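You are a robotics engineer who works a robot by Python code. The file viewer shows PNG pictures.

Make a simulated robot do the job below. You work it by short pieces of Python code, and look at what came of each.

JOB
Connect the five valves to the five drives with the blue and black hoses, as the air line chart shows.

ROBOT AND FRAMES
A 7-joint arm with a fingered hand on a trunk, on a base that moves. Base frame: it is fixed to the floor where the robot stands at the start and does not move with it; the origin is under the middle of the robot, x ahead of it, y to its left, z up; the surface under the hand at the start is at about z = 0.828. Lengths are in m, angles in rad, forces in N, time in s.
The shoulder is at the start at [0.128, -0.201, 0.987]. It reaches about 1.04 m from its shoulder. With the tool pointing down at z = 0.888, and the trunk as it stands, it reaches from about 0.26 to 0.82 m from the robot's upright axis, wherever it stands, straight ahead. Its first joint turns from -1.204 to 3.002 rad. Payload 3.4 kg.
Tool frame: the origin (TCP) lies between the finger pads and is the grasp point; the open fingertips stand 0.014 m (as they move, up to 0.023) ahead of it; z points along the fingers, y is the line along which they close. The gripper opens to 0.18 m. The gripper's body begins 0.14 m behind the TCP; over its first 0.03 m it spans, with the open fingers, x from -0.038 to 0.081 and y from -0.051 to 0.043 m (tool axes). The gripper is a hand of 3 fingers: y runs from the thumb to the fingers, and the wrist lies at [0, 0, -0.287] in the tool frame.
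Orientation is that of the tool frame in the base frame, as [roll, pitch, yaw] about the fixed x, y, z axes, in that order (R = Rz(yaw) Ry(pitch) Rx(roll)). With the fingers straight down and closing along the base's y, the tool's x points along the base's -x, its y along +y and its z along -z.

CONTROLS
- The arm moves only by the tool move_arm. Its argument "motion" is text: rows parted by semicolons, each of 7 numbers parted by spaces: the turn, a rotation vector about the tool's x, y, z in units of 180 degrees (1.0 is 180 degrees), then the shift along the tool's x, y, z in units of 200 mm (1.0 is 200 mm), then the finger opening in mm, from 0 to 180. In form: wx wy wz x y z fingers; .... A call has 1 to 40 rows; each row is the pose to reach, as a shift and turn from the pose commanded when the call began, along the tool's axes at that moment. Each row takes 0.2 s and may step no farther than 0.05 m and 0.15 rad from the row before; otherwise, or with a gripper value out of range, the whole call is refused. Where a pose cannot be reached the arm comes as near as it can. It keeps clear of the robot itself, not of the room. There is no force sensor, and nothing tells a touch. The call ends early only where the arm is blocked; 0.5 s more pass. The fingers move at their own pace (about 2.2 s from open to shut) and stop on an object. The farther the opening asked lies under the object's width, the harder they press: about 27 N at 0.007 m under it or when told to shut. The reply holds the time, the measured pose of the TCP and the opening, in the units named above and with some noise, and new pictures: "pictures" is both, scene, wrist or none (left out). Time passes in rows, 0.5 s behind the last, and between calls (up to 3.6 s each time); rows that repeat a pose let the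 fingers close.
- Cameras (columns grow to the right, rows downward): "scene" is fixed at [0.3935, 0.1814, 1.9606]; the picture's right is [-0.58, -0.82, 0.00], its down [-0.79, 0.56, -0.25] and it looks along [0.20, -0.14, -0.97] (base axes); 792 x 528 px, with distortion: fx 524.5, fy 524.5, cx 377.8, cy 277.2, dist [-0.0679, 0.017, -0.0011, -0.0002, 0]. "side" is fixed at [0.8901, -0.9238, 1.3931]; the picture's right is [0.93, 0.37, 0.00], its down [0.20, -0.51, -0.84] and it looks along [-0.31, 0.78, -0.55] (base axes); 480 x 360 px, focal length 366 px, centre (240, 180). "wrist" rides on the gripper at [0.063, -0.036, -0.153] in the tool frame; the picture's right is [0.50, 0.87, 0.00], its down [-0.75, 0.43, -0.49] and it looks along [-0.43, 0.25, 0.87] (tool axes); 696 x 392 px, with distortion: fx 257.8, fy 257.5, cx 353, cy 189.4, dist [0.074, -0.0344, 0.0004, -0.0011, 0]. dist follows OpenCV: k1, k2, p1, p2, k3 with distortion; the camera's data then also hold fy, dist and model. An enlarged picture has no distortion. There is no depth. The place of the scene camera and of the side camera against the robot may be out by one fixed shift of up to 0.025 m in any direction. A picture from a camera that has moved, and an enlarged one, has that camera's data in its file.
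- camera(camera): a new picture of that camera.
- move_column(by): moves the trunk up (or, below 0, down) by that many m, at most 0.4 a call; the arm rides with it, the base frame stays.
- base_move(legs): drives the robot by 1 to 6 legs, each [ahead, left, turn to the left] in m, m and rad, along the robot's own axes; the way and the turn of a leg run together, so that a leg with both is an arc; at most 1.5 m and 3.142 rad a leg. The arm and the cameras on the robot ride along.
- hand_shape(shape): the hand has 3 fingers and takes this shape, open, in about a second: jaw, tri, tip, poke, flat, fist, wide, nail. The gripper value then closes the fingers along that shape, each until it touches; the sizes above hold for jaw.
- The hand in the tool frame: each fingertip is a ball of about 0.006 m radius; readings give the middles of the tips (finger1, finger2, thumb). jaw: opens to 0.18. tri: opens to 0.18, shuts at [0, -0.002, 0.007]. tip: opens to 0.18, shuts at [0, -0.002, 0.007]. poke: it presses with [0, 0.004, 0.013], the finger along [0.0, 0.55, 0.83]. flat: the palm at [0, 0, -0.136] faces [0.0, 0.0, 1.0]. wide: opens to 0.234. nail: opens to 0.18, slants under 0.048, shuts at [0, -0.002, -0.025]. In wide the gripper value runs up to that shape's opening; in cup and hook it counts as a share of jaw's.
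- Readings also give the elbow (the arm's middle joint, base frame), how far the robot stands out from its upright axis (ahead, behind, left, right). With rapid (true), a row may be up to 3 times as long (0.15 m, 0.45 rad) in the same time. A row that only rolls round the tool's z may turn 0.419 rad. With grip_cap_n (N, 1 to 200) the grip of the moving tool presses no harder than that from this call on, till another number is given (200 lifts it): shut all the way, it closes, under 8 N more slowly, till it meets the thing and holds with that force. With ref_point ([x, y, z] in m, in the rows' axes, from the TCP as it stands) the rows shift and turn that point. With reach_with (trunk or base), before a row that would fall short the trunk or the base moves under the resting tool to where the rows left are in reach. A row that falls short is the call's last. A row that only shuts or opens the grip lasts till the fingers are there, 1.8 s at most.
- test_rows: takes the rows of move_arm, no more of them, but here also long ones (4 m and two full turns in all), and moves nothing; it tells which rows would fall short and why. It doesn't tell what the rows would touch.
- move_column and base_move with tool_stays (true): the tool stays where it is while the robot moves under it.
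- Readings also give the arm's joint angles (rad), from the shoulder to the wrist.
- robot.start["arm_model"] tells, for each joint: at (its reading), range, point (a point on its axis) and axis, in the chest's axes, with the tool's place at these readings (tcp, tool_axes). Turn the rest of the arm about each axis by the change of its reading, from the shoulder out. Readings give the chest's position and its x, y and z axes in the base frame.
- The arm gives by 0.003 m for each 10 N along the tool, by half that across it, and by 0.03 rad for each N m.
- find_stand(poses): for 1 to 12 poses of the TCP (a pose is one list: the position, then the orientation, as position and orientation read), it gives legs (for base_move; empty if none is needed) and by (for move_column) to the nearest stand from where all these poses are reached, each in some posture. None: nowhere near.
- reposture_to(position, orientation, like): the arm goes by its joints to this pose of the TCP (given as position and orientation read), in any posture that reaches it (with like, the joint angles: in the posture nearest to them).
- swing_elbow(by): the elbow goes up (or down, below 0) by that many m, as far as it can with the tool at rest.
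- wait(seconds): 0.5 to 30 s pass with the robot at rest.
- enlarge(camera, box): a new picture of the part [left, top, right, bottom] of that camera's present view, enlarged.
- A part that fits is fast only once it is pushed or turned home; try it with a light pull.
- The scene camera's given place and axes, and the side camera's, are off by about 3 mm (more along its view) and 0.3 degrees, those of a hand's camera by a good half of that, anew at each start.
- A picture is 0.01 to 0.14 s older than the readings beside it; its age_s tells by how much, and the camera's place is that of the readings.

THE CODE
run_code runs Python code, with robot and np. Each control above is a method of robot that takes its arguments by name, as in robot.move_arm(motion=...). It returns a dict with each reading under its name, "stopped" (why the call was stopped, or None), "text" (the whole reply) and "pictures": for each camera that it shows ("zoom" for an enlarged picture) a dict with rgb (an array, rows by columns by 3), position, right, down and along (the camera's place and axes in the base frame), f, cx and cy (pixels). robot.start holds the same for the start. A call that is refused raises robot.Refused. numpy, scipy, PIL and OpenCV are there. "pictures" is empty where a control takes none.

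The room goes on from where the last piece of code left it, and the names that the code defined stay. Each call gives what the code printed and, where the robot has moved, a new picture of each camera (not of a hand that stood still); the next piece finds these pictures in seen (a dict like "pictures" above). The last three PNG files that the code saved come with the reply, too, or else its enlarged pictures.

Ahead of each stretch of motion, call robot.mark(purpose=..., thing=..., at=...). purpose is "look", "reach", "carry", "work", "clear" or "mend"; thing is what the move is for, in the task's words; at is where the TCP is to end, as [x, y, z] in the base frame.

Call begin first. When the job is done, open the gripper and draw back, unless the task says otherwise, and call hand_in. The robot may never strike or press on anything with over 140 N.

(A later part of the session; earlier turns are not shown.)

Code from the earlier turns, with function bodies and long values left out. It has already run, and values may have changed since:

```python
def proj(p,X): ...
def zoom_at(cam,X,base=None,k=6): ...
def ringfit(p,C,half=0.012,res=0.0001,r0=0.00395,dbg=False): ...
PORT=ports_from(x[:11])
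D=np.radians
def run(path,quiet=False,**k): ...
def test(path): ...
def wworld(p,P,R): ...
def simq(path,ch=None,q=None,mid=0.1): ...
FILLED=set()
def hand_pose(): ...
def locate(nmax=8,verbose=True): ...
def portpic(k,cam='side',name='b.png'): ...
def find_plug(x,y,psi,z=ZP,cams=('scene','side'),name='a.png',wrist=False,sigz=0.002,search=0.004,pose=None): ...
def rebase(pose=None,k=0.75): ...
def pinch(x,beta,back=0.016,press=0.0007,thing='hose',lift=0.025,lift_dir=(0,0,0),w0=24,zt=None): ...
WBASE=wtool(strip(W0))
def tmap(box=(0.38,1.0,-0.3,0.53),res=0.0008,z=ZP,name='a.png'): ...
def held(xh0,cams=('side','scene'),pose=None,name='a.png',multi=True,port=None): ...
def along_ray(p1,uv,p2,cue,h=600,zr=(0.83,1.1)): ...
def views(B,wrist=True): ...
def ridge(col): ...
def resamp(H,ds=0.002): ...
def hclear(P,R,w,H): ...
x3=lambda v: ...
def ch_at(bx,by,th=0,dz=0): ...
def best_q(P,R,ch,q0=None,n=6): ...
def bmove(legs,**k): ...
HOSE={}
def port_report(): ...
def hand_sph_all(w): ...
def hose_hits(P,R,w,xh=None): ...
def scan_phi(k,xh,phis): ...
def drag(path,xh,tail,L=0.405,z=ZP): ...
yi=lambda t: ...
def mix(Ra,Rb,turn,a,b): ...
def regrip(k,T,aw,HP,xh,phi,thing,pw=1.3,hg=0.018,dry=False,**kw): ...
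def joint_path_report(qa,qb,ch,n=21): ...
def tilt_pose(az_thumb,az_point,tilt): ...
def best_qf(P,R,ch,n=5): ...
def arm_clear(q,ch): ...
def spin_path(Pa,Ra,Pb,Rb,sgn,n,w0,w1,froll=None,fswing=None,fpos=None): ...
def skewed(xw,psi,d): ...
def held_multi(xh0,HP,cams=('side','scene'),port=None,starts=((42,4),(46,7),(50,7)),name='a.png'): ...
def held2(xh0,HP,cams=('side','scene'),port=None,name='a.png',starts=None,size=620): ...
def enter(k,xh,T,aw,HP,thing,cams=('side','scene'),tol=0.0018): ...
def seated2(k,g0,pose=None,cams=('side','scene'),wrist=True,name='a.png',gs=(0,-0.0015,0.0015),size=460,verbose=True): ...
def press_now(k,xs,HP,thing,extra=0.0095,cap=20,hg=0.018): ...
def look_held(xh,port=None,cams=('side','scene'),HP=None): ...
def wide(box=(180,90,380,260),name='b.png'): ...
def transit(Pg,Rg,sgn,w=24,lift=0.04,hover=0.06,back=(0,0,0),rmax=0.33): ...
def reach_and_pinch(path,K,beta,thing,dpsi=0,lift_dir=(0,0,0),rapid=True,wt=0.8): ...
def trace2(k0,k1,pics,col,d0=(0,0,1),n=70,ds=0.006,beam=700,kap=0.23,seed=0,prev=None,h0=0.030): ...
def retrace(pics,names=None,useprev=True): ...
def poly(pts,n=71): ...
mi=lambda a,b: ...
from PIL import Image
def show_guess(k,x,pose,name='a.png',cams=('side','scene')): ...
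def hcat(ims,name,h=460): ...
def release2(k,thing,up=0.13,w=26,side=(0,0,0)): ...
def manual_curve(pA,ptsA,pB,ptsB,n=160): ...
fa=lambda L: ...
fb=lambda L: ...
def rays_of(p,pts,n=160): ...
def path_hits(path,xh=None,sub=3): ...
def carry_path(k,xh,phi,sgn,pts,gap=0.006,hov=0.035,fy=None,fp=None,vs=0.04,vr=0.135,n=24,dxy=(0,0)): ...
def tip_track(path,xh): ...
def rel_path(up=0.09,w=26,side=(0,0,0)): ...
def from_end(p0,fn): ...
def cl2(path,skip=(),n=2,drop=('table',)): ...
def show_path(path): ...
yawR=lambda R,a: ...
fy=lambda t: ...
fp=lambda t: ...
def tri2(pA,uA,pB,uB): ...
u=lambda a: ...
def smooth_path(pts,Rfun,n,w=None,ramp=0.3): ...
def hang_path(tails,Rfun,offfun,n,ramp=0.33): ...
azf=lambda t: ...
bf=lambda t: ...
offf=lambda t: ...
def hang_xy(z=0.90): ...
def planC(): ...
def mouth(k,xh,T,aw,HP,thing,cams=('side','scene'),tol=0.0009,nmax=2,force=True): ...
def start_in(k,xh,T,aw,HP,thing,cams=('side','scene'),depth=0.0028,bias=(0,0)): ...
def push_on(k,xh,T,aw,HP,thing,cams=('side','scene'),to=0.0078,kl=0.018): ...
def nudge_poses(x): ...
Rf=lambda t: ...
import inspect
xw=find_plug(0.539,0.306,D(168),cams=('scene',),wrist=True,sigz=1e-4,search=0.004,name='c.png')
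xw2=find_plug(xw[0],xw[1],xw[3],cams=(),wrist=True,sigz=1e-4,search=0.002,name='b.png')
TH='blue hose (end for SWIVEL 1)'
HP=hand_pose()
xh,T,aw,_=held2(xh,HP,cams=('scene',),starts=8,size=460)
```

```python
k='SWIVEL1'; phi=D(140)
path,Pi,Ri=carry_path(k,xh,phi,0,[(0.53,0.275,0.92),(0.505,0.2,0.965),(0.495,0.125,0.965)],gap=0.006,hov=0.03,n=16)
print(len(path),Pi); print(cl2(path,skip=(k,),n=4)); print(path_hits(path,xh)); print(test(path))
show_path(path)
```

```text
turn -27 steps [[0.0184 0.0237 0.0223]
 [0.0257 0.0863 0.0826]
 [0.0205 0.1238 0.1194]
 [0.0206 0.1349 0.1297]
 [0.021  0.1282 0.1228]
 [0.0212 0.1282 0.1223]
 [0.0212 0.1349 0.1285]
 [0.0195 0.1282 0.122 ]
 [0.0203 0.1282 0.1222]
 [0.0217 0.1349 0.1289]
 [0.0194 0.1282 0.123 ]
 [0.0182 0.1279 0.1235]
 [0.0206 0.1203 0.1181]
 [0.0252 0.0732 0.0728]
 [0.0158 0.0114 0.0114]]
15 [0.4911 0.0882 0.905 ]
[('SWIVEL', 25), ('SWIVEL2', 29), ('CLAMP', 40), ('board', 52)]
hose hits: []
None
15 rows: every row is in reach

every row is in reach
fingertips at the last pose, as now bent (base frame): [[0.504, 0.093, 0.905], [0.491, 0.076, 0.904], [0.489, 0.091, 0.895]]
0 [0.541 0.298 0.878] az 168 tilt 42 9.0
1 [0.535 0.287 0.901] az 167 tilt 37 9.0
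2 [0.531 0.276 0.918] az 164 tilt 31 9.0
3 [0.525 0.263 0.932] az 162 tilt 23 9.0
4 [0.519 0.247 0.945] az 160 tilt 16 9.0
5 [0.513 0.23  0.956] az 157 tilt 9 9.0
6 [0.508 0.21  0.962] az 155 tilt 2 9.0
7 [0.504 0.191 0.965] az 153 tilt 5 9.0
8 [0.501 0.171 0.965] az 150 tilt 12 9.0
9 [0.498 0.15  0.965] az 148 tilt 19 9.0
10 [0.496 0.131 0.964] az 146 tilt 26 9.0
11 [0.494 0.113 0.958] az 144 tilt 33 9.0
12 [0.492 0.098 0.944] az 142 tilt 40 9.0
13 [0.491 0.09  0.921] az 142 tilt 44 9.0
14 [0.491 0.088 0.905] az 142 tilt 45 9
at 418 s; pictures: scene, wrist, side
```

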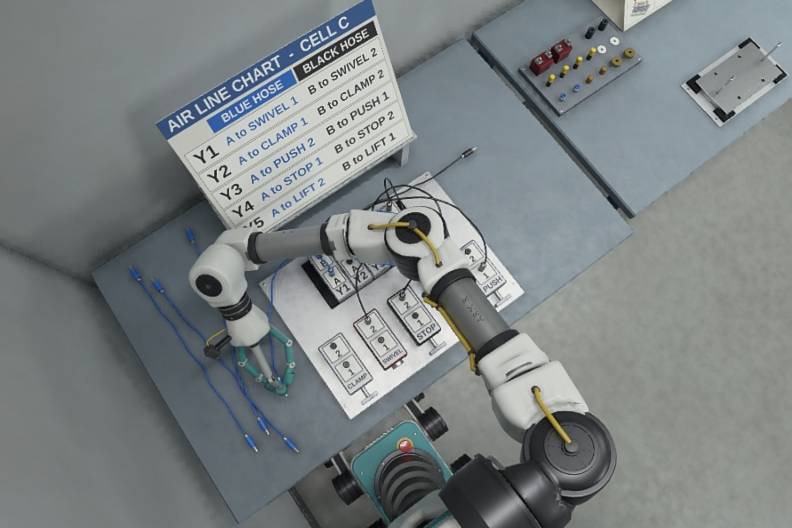

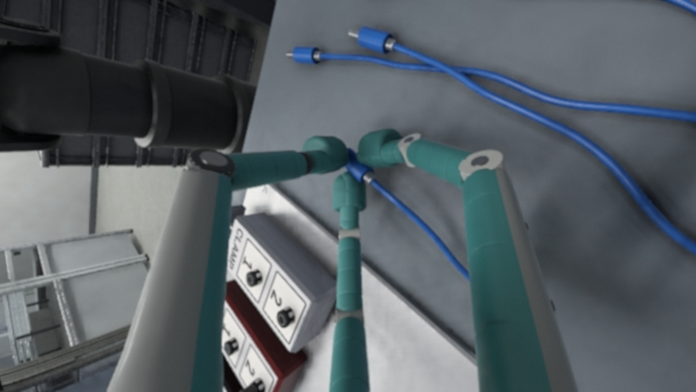

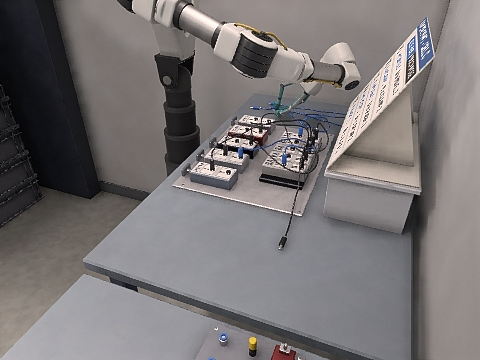

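```python
robot.mark(purpose='carry',thing=TH,at=list(map(float,Pi)))
r=run(path)
HP=locate()
xh,T,aw,_=look_held(xh,k,HP=HP)
print(np.round(1000*(T-np.array(PORT[k])),2),aw)
```

```text
t 421.4 pos [0.4911, 0.0888, 0.9083] ori [2.359, -0.024, 0.907] w 0.0161 stopped None
 tips [[0.0111, 0.0038, 0.0061], [-0.0105, 0.004, 0.0059], [0.0001, -0.0101, 0.0051]] 
 q [1.758, -0.052, -2.25, 2.354, -1.99, 1.763, 0.016] elbow [0.578, 0.0638, 1.3204] chest [0.1765, 0.2159, 1.2783]
 err mm [-0.   0.6  3.3] cam [1.2 0.7 1. ] rad [-0.006   0.0019  0.0047]
rings [] 
 corr [0. 0. 0.] [0. 0. 0.] res None
in hand M [1.2 4.9 6.6] beta 45.6 side -1.8 back 15.3 shift [0.4 0.2 0.7] ['side'] [(35, 28), (68, 61)] 
 tip [0.499  0.0848 0.8779] axis [-0.0146  0.0024 -0.9999]
87 [1.1 5.1 6.7] beta 46.0 side -1.6 back 15.5 [0.5 0.1 0.5] [(35, 30), (68, 61)] [0.499  0.0849 0.8778] [-0.018  0.009 -1.   ]
85 [1.2 5.  6.6] beta 45.7 side -1.7 back 15.4 [0.5 0.1 0.6] [(35, 28), (68, 61)] [0.499  0.0848 0.8778] [-0.016  0.004 -1.   ]
84 [1.2 5.  6.6] beta 46.2 side -1.6 back 15.4 [0.5 0.1 0.6] [(35, 26), (68, 62)] [0.4989 0.085  0.8778] [-0.021  0.011 -1.   ]
[ 1.11 -0.13  7.38] [-0.0183  0.0095 -0.9998]
at 421 s; pictures: scene, wrist, side, a.png
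```

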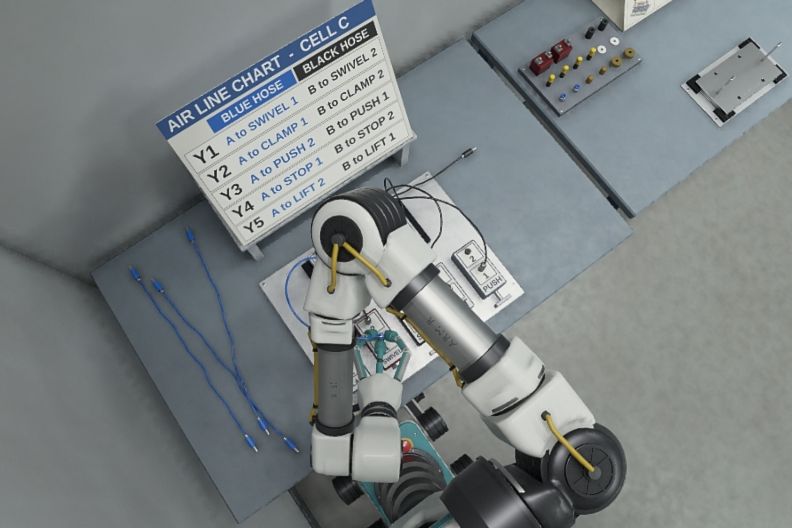

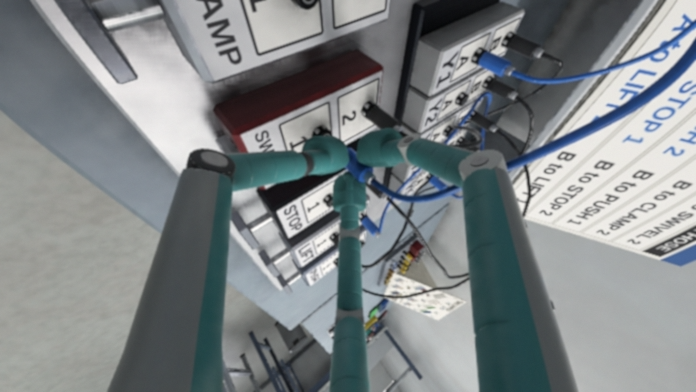

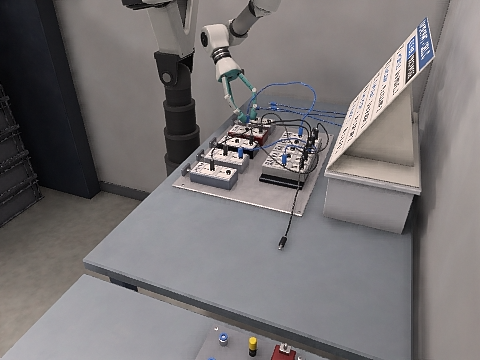

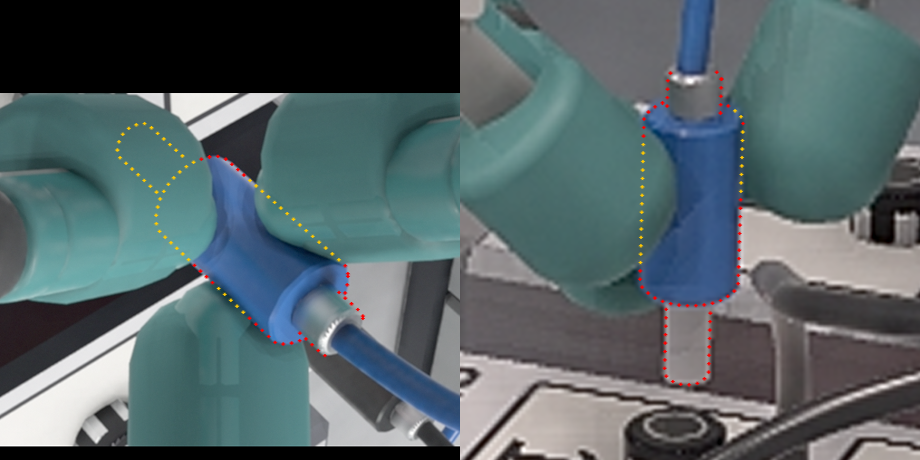

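```python
P,R=hand_pose(); b=wworld(WBASE,P,R)
ims=[]
for kk in ['SWIVEL1','CLAMP2','Y2A','STOP1']:
    uu=proj(b,PORT[kk])[0]; d=PORT[kk]-b['position']; print(kk,uu,-d[2]/np.linalg.norm(d))
    try:
        p=wworld(zoom_at('wrist',PORT[kk],b),P,R); X,s_=ringfit(p,PORT[kk],half=0.013,res=0.00012); print('  ',np.round((X-PORT[kk])*1000,1),s_)
        im=Image.fromarray(p['rgb']); from PIL import ImageDraw
        dr=ImageDraw.Draw(im)
        for t in np.linspace(0,2*np.pi,40):
            for rr in (0.0065,0.003):
                q=proj(p,PORT[kk]+np.array([np.cos(t)*rr,np.sin(t)*rr,0]))[0]; dr.ellipse([q[0]-1.5,q[1]-1.5,q[0]+1.5,q[1]+1.5],fill=(255,0,0))
        ims.append(np.array(im.resize((696,392))))
    except Exception as e: print(e)
Image.fromarray(np.vstack([np.hstack(ims[:2]),np.hstack(ims[2:4])])).save('a.png')
```

```text
SWIVEL1 [326.4316 138.9344] 0.6279841361750204
   [-0.7  0.3  0. ] 0.40995535254478455
CLAMP2 [386.9168 -30.228 ] 0.6921114091948943
   [-7.4 -7.4  0. ] 0.05779724940657616
Y2A [465.9661 100.8815] 0.35309470815561594
   [-2.   0.7  0. ] 0.632262647151947
STOP1 [333.6571 203.1132] 0.4653619358597822
   [-0.8  1.   0. ] 0.5963144302368164
at 421 s; pictures: a.png
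```

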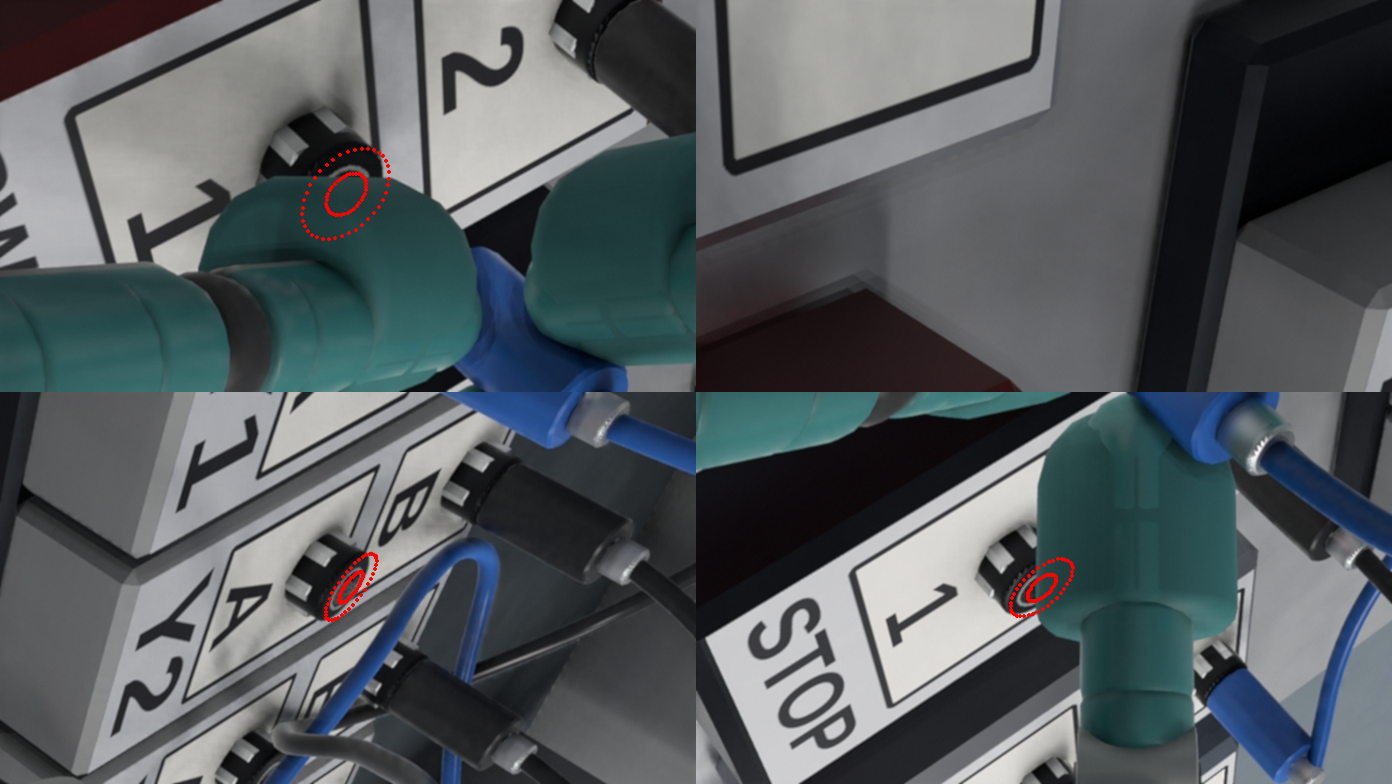

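```python
xh,T,aw,HP=mouth(k,xh,T+np.array([0.0002,-0.0001,0]),aw,HP,TH,cams=('side','scene'))
```

```text
t 422.3 pos [0.4893, 0.0889, 0.9002] ori [2.343, -0.024, 0.907] w 0.0161 stopped None
 tips [[0.0111, 0.0038, 0.0061], [-0.0105, 0.004, 0.0059], [0.0001, -0.0101, 0.0051]] 
 q [1.726, -0.079, -2.269, 2.34, -2.002, 1.782, 0.042] elbow [0.5763, 0.077, 1.3109] chest [0.1764, 0.2156, 1.2783]
 err mm [-0.   0.2  1.4] cam [-0.2  0.6  1.4] rad [-0.0065  0.0077  0.0041]
rings [] 
 corr [0. 0. 0.] [0. 0. 0.] res None
72 [1.1 5.4 6.8] beta 44.3 side -2.1 back 15.7 [0.1 0.  0.5] [(36, 29), (71, 51)] [0.4972 0.0837 0.8707] [ 0.012 -0.025 -1.   ]
71 [1.1 5.3 6.7] beta 44.6 side -2.3 back 15.6 [0.2 0.  0.7] [(35, 28), (70, 51)] [0.4969 0.0838 0.8707] [ 0.005 -0.025 -1.   ]
71 [1.1 5.3 6.7] beta 44.8 side -2.3 back 15.6 [0.2 0.  0.7] [(35, 27), (70, 52)] [0.4969 0.0839 0.8707] [ 0.002 -0.023 -1.   ]
at mouth [-0.69 -1.31  0.27] [ 0.012 -0.025 -1.   ]
t 423.1 pos [0.4908, 0.0897, 0.9014] ori [2.363, -0.039, 0.909] w 0.0161 stopped None
 tips [[0.0111, 0.0038, 0.0061], [-0.0105, 0.004, 0.0059], [0.0001, -0.0101, 0.0051]] 
 q [1.74, -0.058, -2.262, 2.354, -2.012, 1.763, 0.038] elbow [0.5751, 0.0674, 1.3134] chest [0.1764, 0.2155, 1.2784]
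 err mm [0.5 0.4 1.2] cam [ 1.1 -0.1  0.9] rad [-0.0076  0.0017  0.0069]
rings [] 
 corr [0. 0. 0.] [0. 0. 0.] res None
78 [0.7 5.8 7. ] beta 44.6 side -2.5 back 16.1 [-0.5 -0.3  0.1] [(34, 25), (76, 60)] [0.4988 0.0841 0.8716] [-0.002 -0.005 -1.   ]
76 [0.7 5.9 7. ] beta 44.5 side -2.6 back 16.1 [-0.5 -0.3  0. ] [(34, 25), (76, 59)] [0.4988 0.084  0.8716] [-0.003 -0.006 -1.   ]
76 [0.7 5.8 7. ] beta 44.3 side -2.7 back 16.1 [-0.5 -0.3  0. ] [(34, 25), (76, 59)] [0.4989 0.0839 0.8716] [-0.   -0.01 -1.  ]
at mouth [ 0.96 -0.92  1.21] [-0.002 -0.005 -1.   ]
at 423 s; pictures: scene, wrist, side, a.png
```

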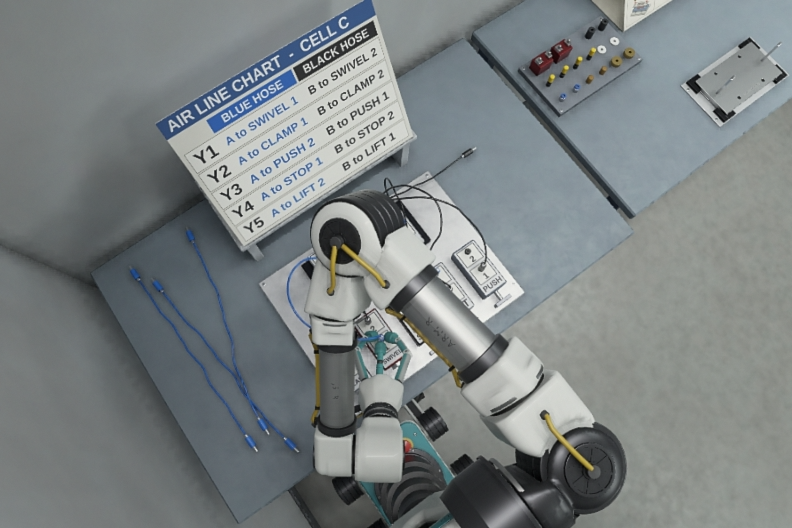

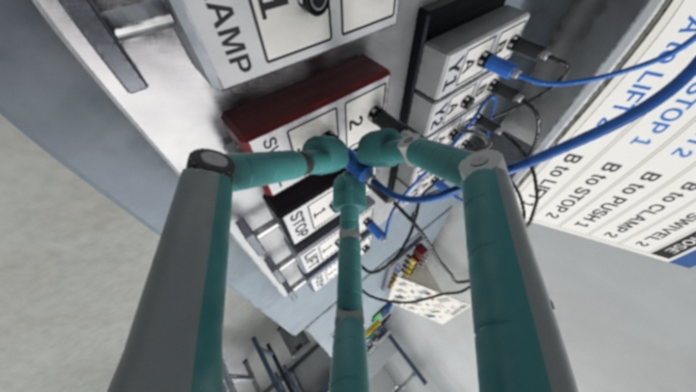

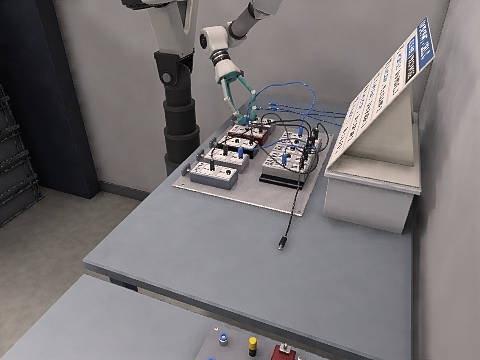

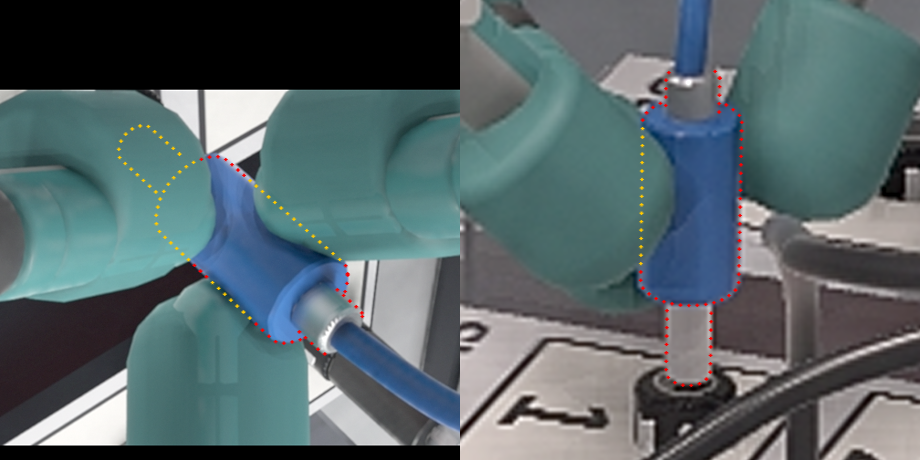

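```python
xh,T,aw,HP=start_in(k,xh,T,aw,HP,TH,bias=(0,0.0002))
```

```text
t 424.0 pos [0.4895, 0.0898, 0.8969] ori [2.363, -0.039, 0.909] w 0.0161 stopped None
 tips [[0.0111, 0.0038, 0.0061], [-0.0105, 0.004, 0.0059], [0.0006, -0.0089, 0.0042]] 
 q [1.73, -0.063, -2.267, 2.351, -2.019, 1.765, 0.044] elbow [0.5778, 0.068, 1.3113] chest [0.1763, 0.2157, 1.2784]
 err mm [ 0.1 -0.2  0.7] cam [1.5 0.4 1.1] rad [-0.0076  0.0017  0.0069]
rings [] 
 corr [0. 0. 0.] [0. 0. 0.] res None
78 [1.1 5.3 6.7] beta 43.7 side -1.6 back 15.2 [-1.  -0.4  0. ] [(35, 33), (61, 49)] [0.498  0.0854 0.8682] [ 0.019 -0.001 -1.   ]
76 [0.9 5.7 6.8] beta 40.3 side -3.6 back 15.4 [-0.8 -0.3 -0.3] [(32, 26), (64, 55)] [0.4989 0.0833 0.8683] [ 0.045 -0.065 -0.997]
75 [1.  5.3 6.7] beta 43.8 side -2.0 back 15.3 [-0.9 -0.4 -0.1] [(33, 29), (63, 51)] [0.4979 0.0852 0.8682] [ 0.014 -0.006 -1.   ]
started [ 0.15  0.41 -2.26] [ 0.019 -0.001 -1.   ]
at 424 s; pictures: scene, wrist, side, a.png
```

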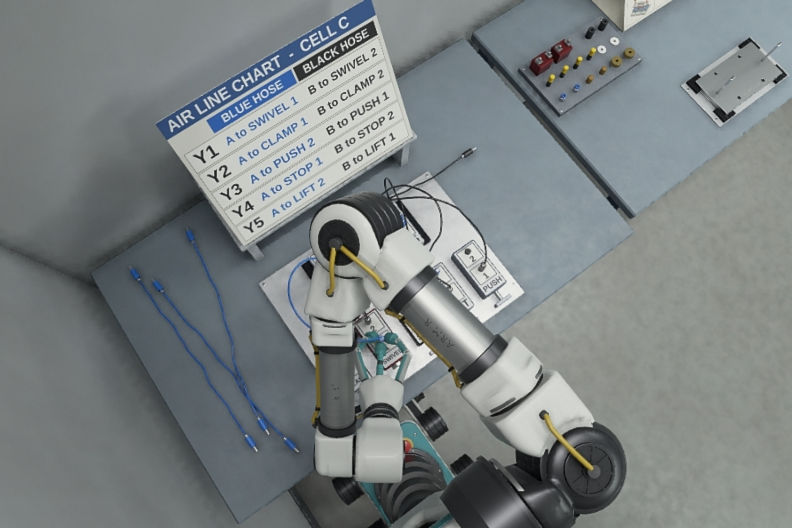

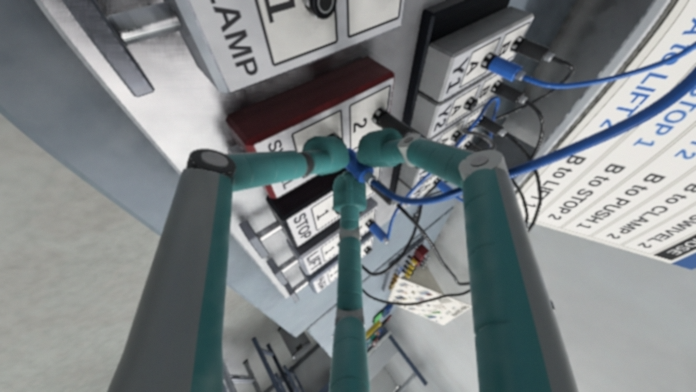

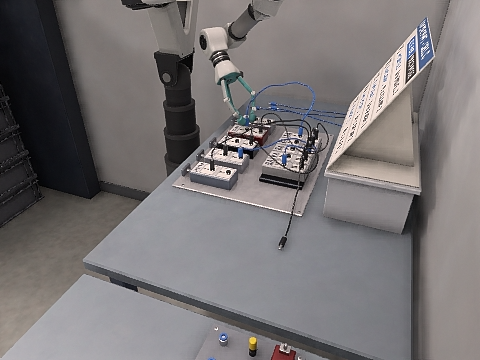

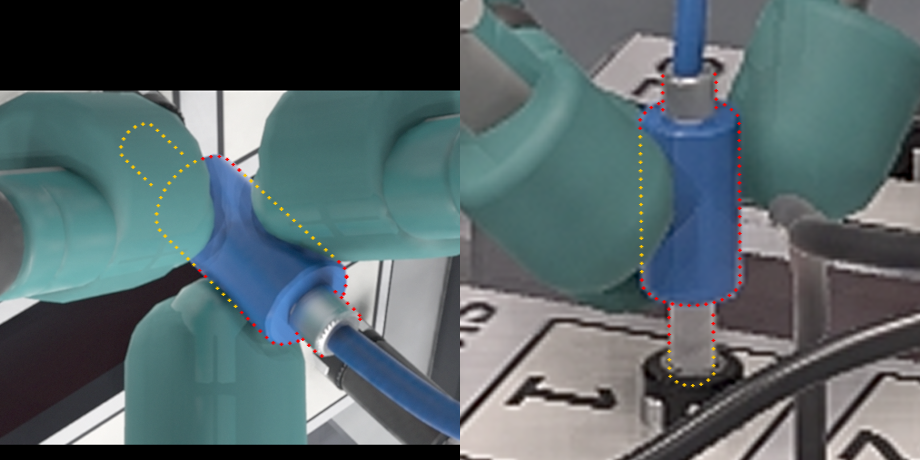

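```python
xh,T,aw,HP=push_on(k,xh,T,aw,HP,TH)
```

```text
t 425.1 pos [0.4901, 0.0896, 0.8945] ori [2.363, -0.038, 0.909] w 0.0164 stopped None
 tips [[0.0109, 0.0048, 0.0056], [-0.0099, 0.0052, 0.006], [0.0006, -0.0089, 0.0042]] 
 q [1.723, -0.063, -2.278, 2.342, -2.028, 1.761, 0.044] elbow [0.5824, 0.0673, 1.3067] chest [0.176, 0.2159, 1.2784]
 err mm [ 0.4 -0.4  3.9] cam [-0.3  0.7  2. ] rad [-0.0084  0.0023  0.0069]
rings [] 
 corr [0. 0. 0.] [0. 0. 0.] res None
63 [1.2 6.1 6.8] beta 39.0 side -5.9 back 15.1 [ 0.1  0.1 -0.2] [(31, 25), (48, 42)] [0.4991 0.0824 0.8657] [ 0.037 -0.111 -0.993]
60 [1.6 5.3 6.6] beta 41.6 side -4.0 back 14.9 [0.1 0.1 0. ] [(33, 25), (46, 39)] [0.4984 0.0845 0.8653] [ 0.022 -0.058 -0.998]
57 [1.2 6.1 6.8] beta 40.4 side -5.2 back 15.0 [ 0.1  0.1 -0.1] [(31, 21), (48, 41)] [0.4988 0.083  0.8657] [ 0.025 -0.086 -0.996]
after push [ 1.25 -2.66 -4.76] [ 0.037 -0.111 -0.993]
at 425 s; pictures: scene, wrist, side, b.png
```

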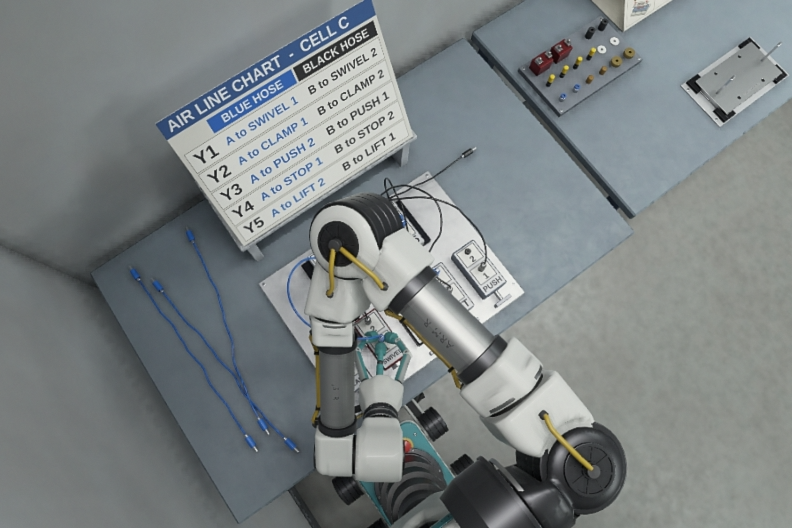

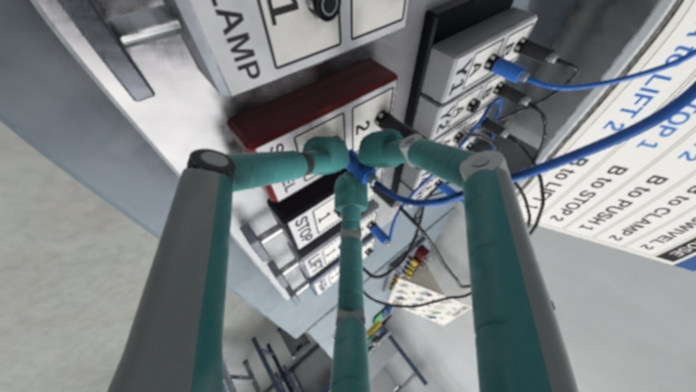

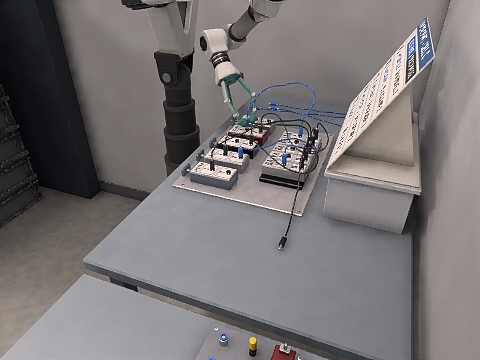

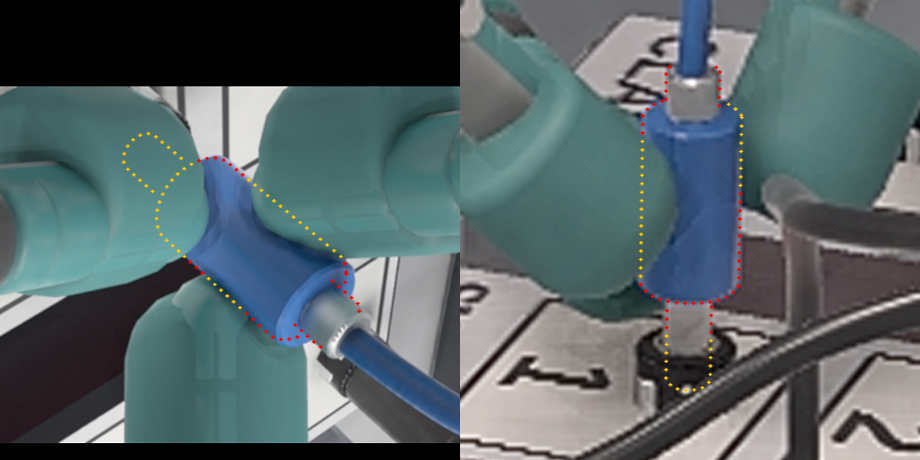

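```python
xh,T,aw,_=held2(np.array([0.0012,0.005,0.0066,D(43.5),D(-1.5),0.0138]),HP,cams=('side',),port=k,starts=12,size=460)
print(np.round(1000*(T-np.array(PORT[k])),2),aw)
out=regrip(k,T,aw,HP,xh,D(145),TH,hg=0.017,dry=True)
```

```text
69 [1.1 6.5 7. ] beta 43.3 side -3.5 back 14.1 [-0.2 -0.2  0.6] [(35, 29), (51, 44)] [0.4985 0.084  0.8662] [ 0.004 -0.033 -0.999]
69 [1.  6.5 7.1] beta 43.4 side -3.6 back 14.1 [-0.1 -0.1  0.5] [(35, 28), (52, 45)] [0.4984 0.0839 0.8662] [ 0.001 -0.032 -0.999]
68 [1.3 6.  6.9] beta 45.1 side -2.3 back 13.7 [-0.3 -0.3  0.9] [(35, 28), (52, 44)] [0.498  0.0854 0.8662] [-0.008  0.004 -1.   ]
[ 0.64 -1.03 -4.18] [ 0.004  -0.0329 -0.9995]
w 23 plug clear [2.  2.3 2.7 3.2 3.8 4.4 5.1]
clear mm: [('SWIVEL', np.float64(8.9), 0), ('SWIVEL2', np.float64(11.8), 6), ('CLAMP', np.float64(26.9), 0), ('board', np.float64(42.9), 0), ('STOP', np.float64(46.3), 6)]
7 rows: every row is in reach

[{}, {}, {}, {}]
at 425 s; pictures: scene, wrist, side, a.png
```

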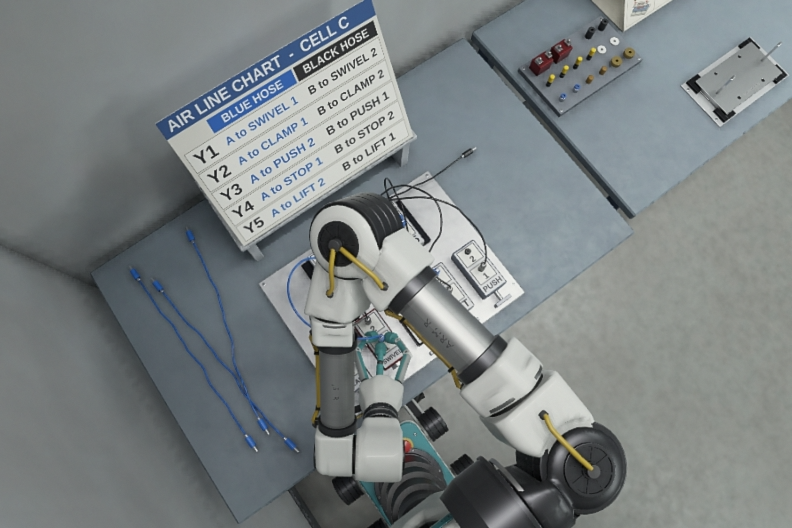

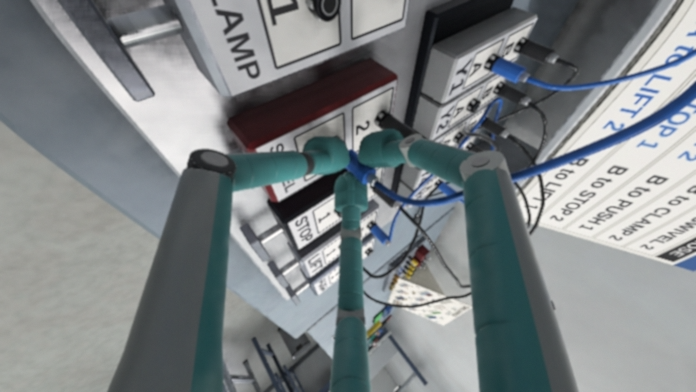

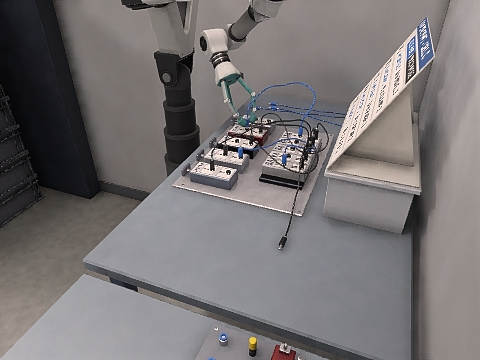

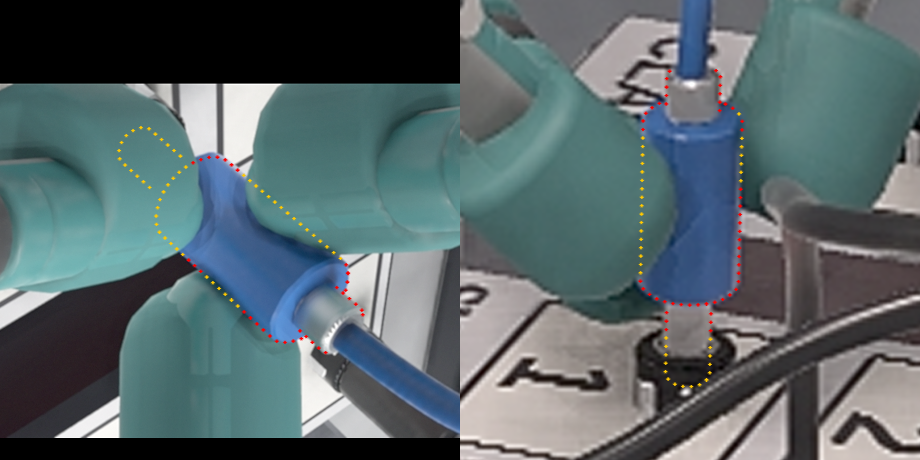

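```python
HP2,xs=regrip(k,T,aw,HP,xh,D(145),TH,hg=0.016)
print(xs)
```

```text
w 23 plug clear [2.  2.3 2.7 3.2 3.8 4.4 5.1]
clear mm: [('SWIVEL', np.float64(8.9), 0), ('SWIVEL2', np.float64(11.3), 6), ('CLAMP', np.float64(26.9), 0), ('board', np.float64(42.9), 0), ('STOP', np.float64(45.7), 6)]
7 rows: every row is in reach

[{}, {}, {}, {}]
t 427.1 pos [0.4968, 0.0831, 0.9006] ori [3.141, 0.0, 0.953] w 0.0237 stopped None
 tips [[0.0155, 0.0089, 0.0074], [-0.0159, 0.0092, 0.0087], [0.0004, -0.0185, 0.0067]] 
 q [1.88, 0.771, -2.19, 2.239, -1.667, 1.124, -1.091] elbow [0.4844, -0.2301, 1.3485] chest [0.1786, 0.2111, 1.2809]
 err mm [-1.1 -1.9 -1.4] cam [-0.3 -1.7 -0.4] rad [-0.0003 -0.0005 -0.0069]
rings [('Y2A', [-0.2, -0.2]), ('Y3A', [-0.2, -0.1])] 
 corr [0.1 0.3 0.1] [-0.     -0.0001  0.0001] res 0.1
off target [-0.8439 -1.5324 -0.8198]
SWIVEL1 gap mm 7.8 tilt [ 0.014 -0.04 ] off [0.4 0.1] ['side'] [(58, 24), (56, 25)] others [(30, np.float64(7.8)), (26, np.float64(7.7)), (25, np.float64(10.6)), (23, np.float64(8.1))]
[ 0.0078  0.0144 -0.0404  0.0004  0.0001]
at 427 s; pictures: scene, wrist, side, a.png
```

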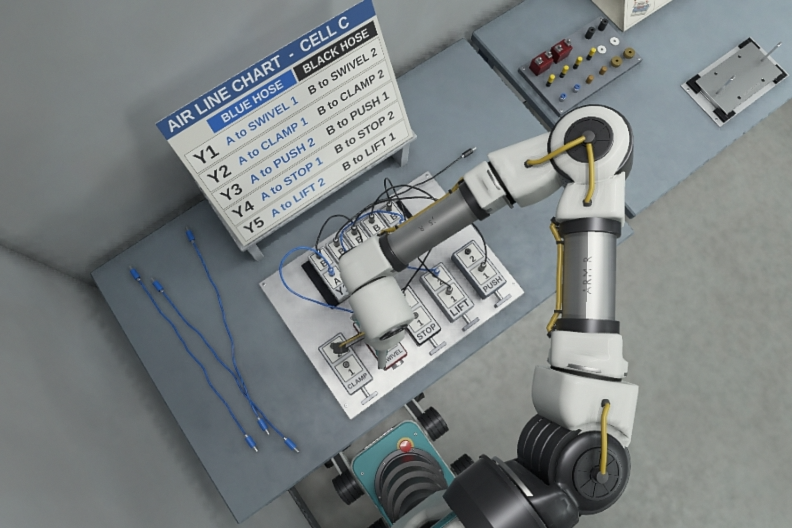

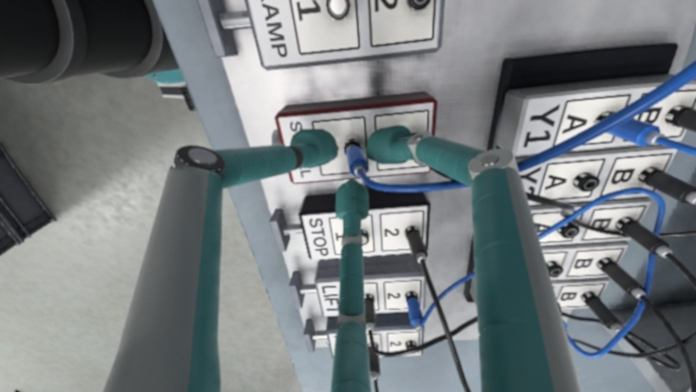

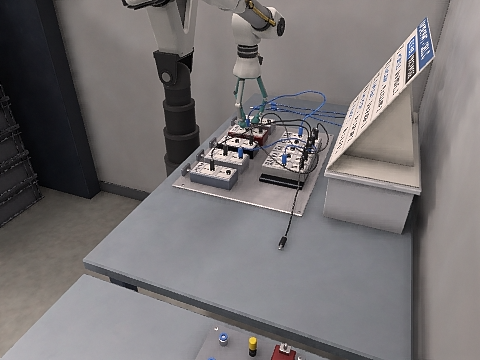

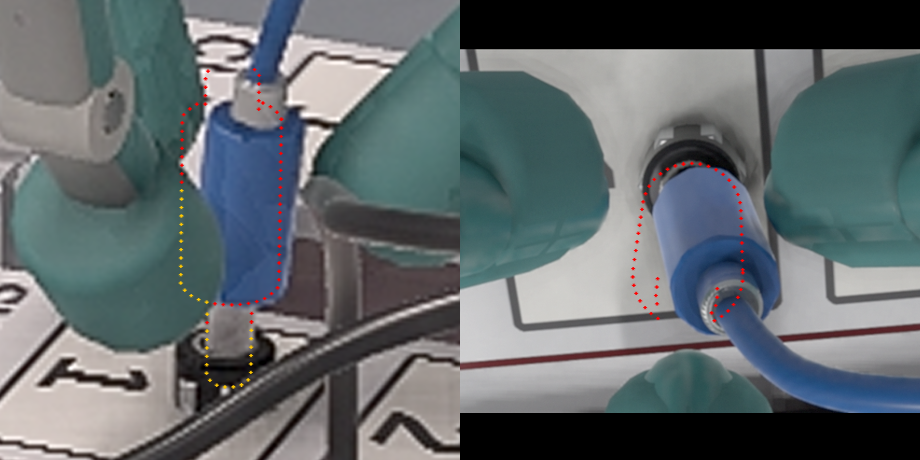

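```python
src=inspect.getsource(seated2).replace("[(0,0),(0.06,0),(-0.06,0),(0,0.06),(0,-0.06)]","TILTS").replace("sig=np.array([.003,.07,.07,.0003,.0003])","sig=np.array([.003,.1,.1,.0004,.0004])")
TILTS=[(0,0),(0.06,0),(-0.06,0),(0,0.06),(0,-0.06),(0.12,0),(-0.12,0),(0,0.12),(0,-0.12),(0.08,0.08),(-0.08,0.08),(0.08,-0.08),(-0.08,-0.08)]
SRC={'seated2':src}; exec(src,globals())
xs,_=seated2(k,0.0078,pose=HP2,gs=(0,0.001))
```

```text
SWIVEL1 gap mm 8.7 tilt [-0.113  0.012] off [0.7 0.3] ['side'] [(64, 42), (58, 49)] others [(82, np.float64(8.7)), (79, np.float64(8.7)), (51, np.float64(7.9)), (47, np.float64(8.0))]
at 427 s; pictures: a.png
```

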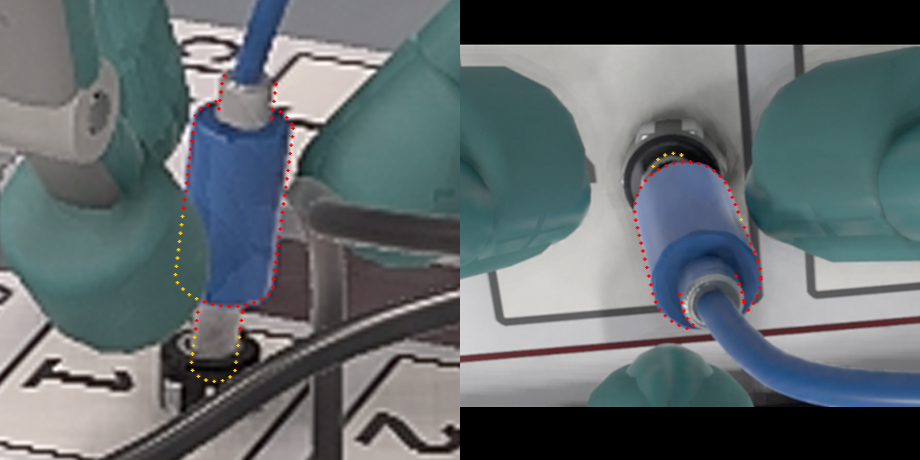

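```python
HP=press_now(k,xs,HP2,TH,hg=0.016)
x_,_=seated2(k,0.001,pose=HP)
```

```text
t 429.5 pos [0.4972, 0.0873, 0.8901] ori [3.139, -0.003, 0.953] w 0.0115 stopped None
 tips [[0.0077, 0.0038, 0.0056], [-0.0105, 0.0039, 0.0066], [-0.0003, -0.0062, 0.0047]] 
 q [1.848, 0.756, -2.192, 2.229, -1.7, 1.114, -1.072] elbow [0.4877, -0.2264, 1.3381] chest [0.1748, 0.2122, 1.281]
 err mm [0.1 1.7 7.1] cam [-0.6 -0.3  6.3] rad [ 0.0009 -0.0039 -0.0001]
rings [('Y2A', [-0.1, 0.0]), ('Y3A', [-0.2, 0.3]), ('Y4A', [-0.4, 0.7]), ('PUSH2', [0.2, 1.5])] 
 corr [-0.4  0.3  0.5] [-0.0016 -0.0002  0.0001] res 0.3
arm gave mm [-0.3595  1.0944  7.0929] went down 11.08921604187174
SWIVEL1 gap mm -0.0 tilt [-0.059  0.018] off [-0.1  0. ] ['side'] [(26, 21), (26, 25)] others [(44, np.float64(-0.0)), (44, np.float64(-0.0)), (43, np.float64(0.0)), (40, np.float64(0.1))]
at 430 s; pictures: scene, wrist, side, a.png
```

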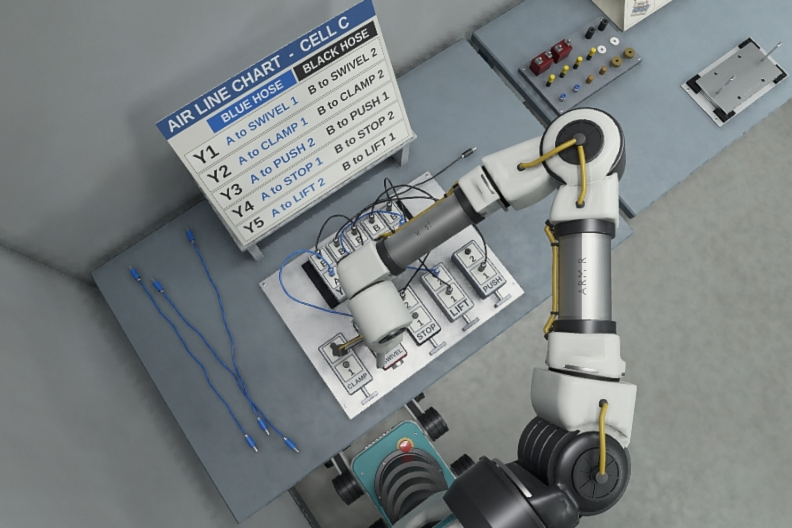

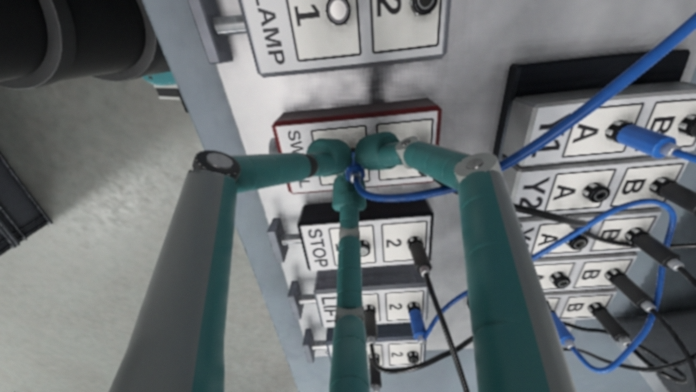

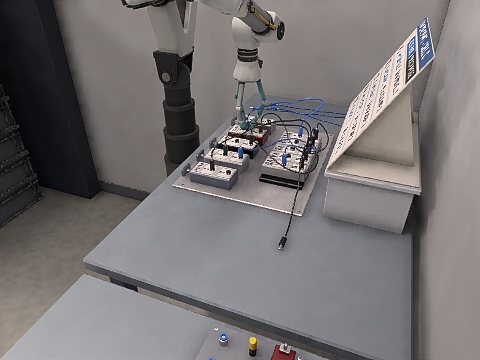

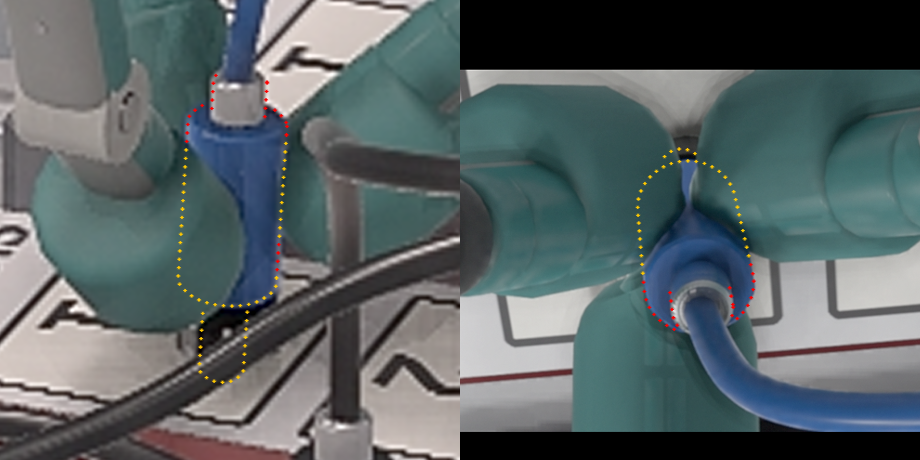

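```python
print([ (np.round(j['range'],2).tolist()) for j in robot.start['arm_model']['joints']] if 'joints' in robot.start['arm_model'] else robot.start['arm_model'])
KR=find_plug(0.9455,0.3006,D(351.6),name='b.png')
KRn=find_plug(0.4995,0.385,D(184),name='c.png')
tmap((0.40,1.0,0.0,0.52),0.0006,name='a.png');
```

```text
{'at': [2.6173, 0.7388, -1.53118, 1.62577, -1.01072, 2.01027, 2.59496], 'range': [[-1.15192, 2.96706], [-0.40143, 2.56563], [-2.56563, 2.56563], [0.03491, 2.51327], [-2.86234, 2.86234], [-2.00713, 2.00713], [-3.00197, 3.00197]], 'point': [[0.0148, -0.122, -0.0003], [0.0147, -0.1969, 0.0], [0.0569, -0.2745, 0.0744], [0.1651, -0.4315, 0.2673], [0.2092, -0.3635, 0.3532], [0.2244, -0.1415, 0.4682], [0.2449, -0.1419, 0.4172]], 'axis': [[-0.0015, -1.0, 0.0038], [0.8681, -0.0032, -0.4963], [0.3659, -0.6715, 0.6444], [-0.8807, -0.0261, 0.4729], [0.2802, 0.7763, 0.5646], [-0.7914, 0.5197, -0.3219], [0.3725, -0.0074, -0.928]], 'slides': [False, False, False, False, False, False, False], 'tcp': [0.3314, -0.1437, 0.2017], 'tool_axes': [[-0.928, -0.0001, -0.3725], [0.0027, 1.0, -0.0069], [0.3725, -0.0074, -0.928]]}
plug [0.9458 0.3003 0.8269] psi 353.3 pitch -2.3 [(91, 83), (103, 0)]
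plug [0.4993 0.3879 0.8264] psi 180.3 pitch 4.3 [(98, 46), (95, 48)]
(pA, ptsA, pB, ptsB, n=160)
at 430 s; pictures: b.png, c.png, a.png
```

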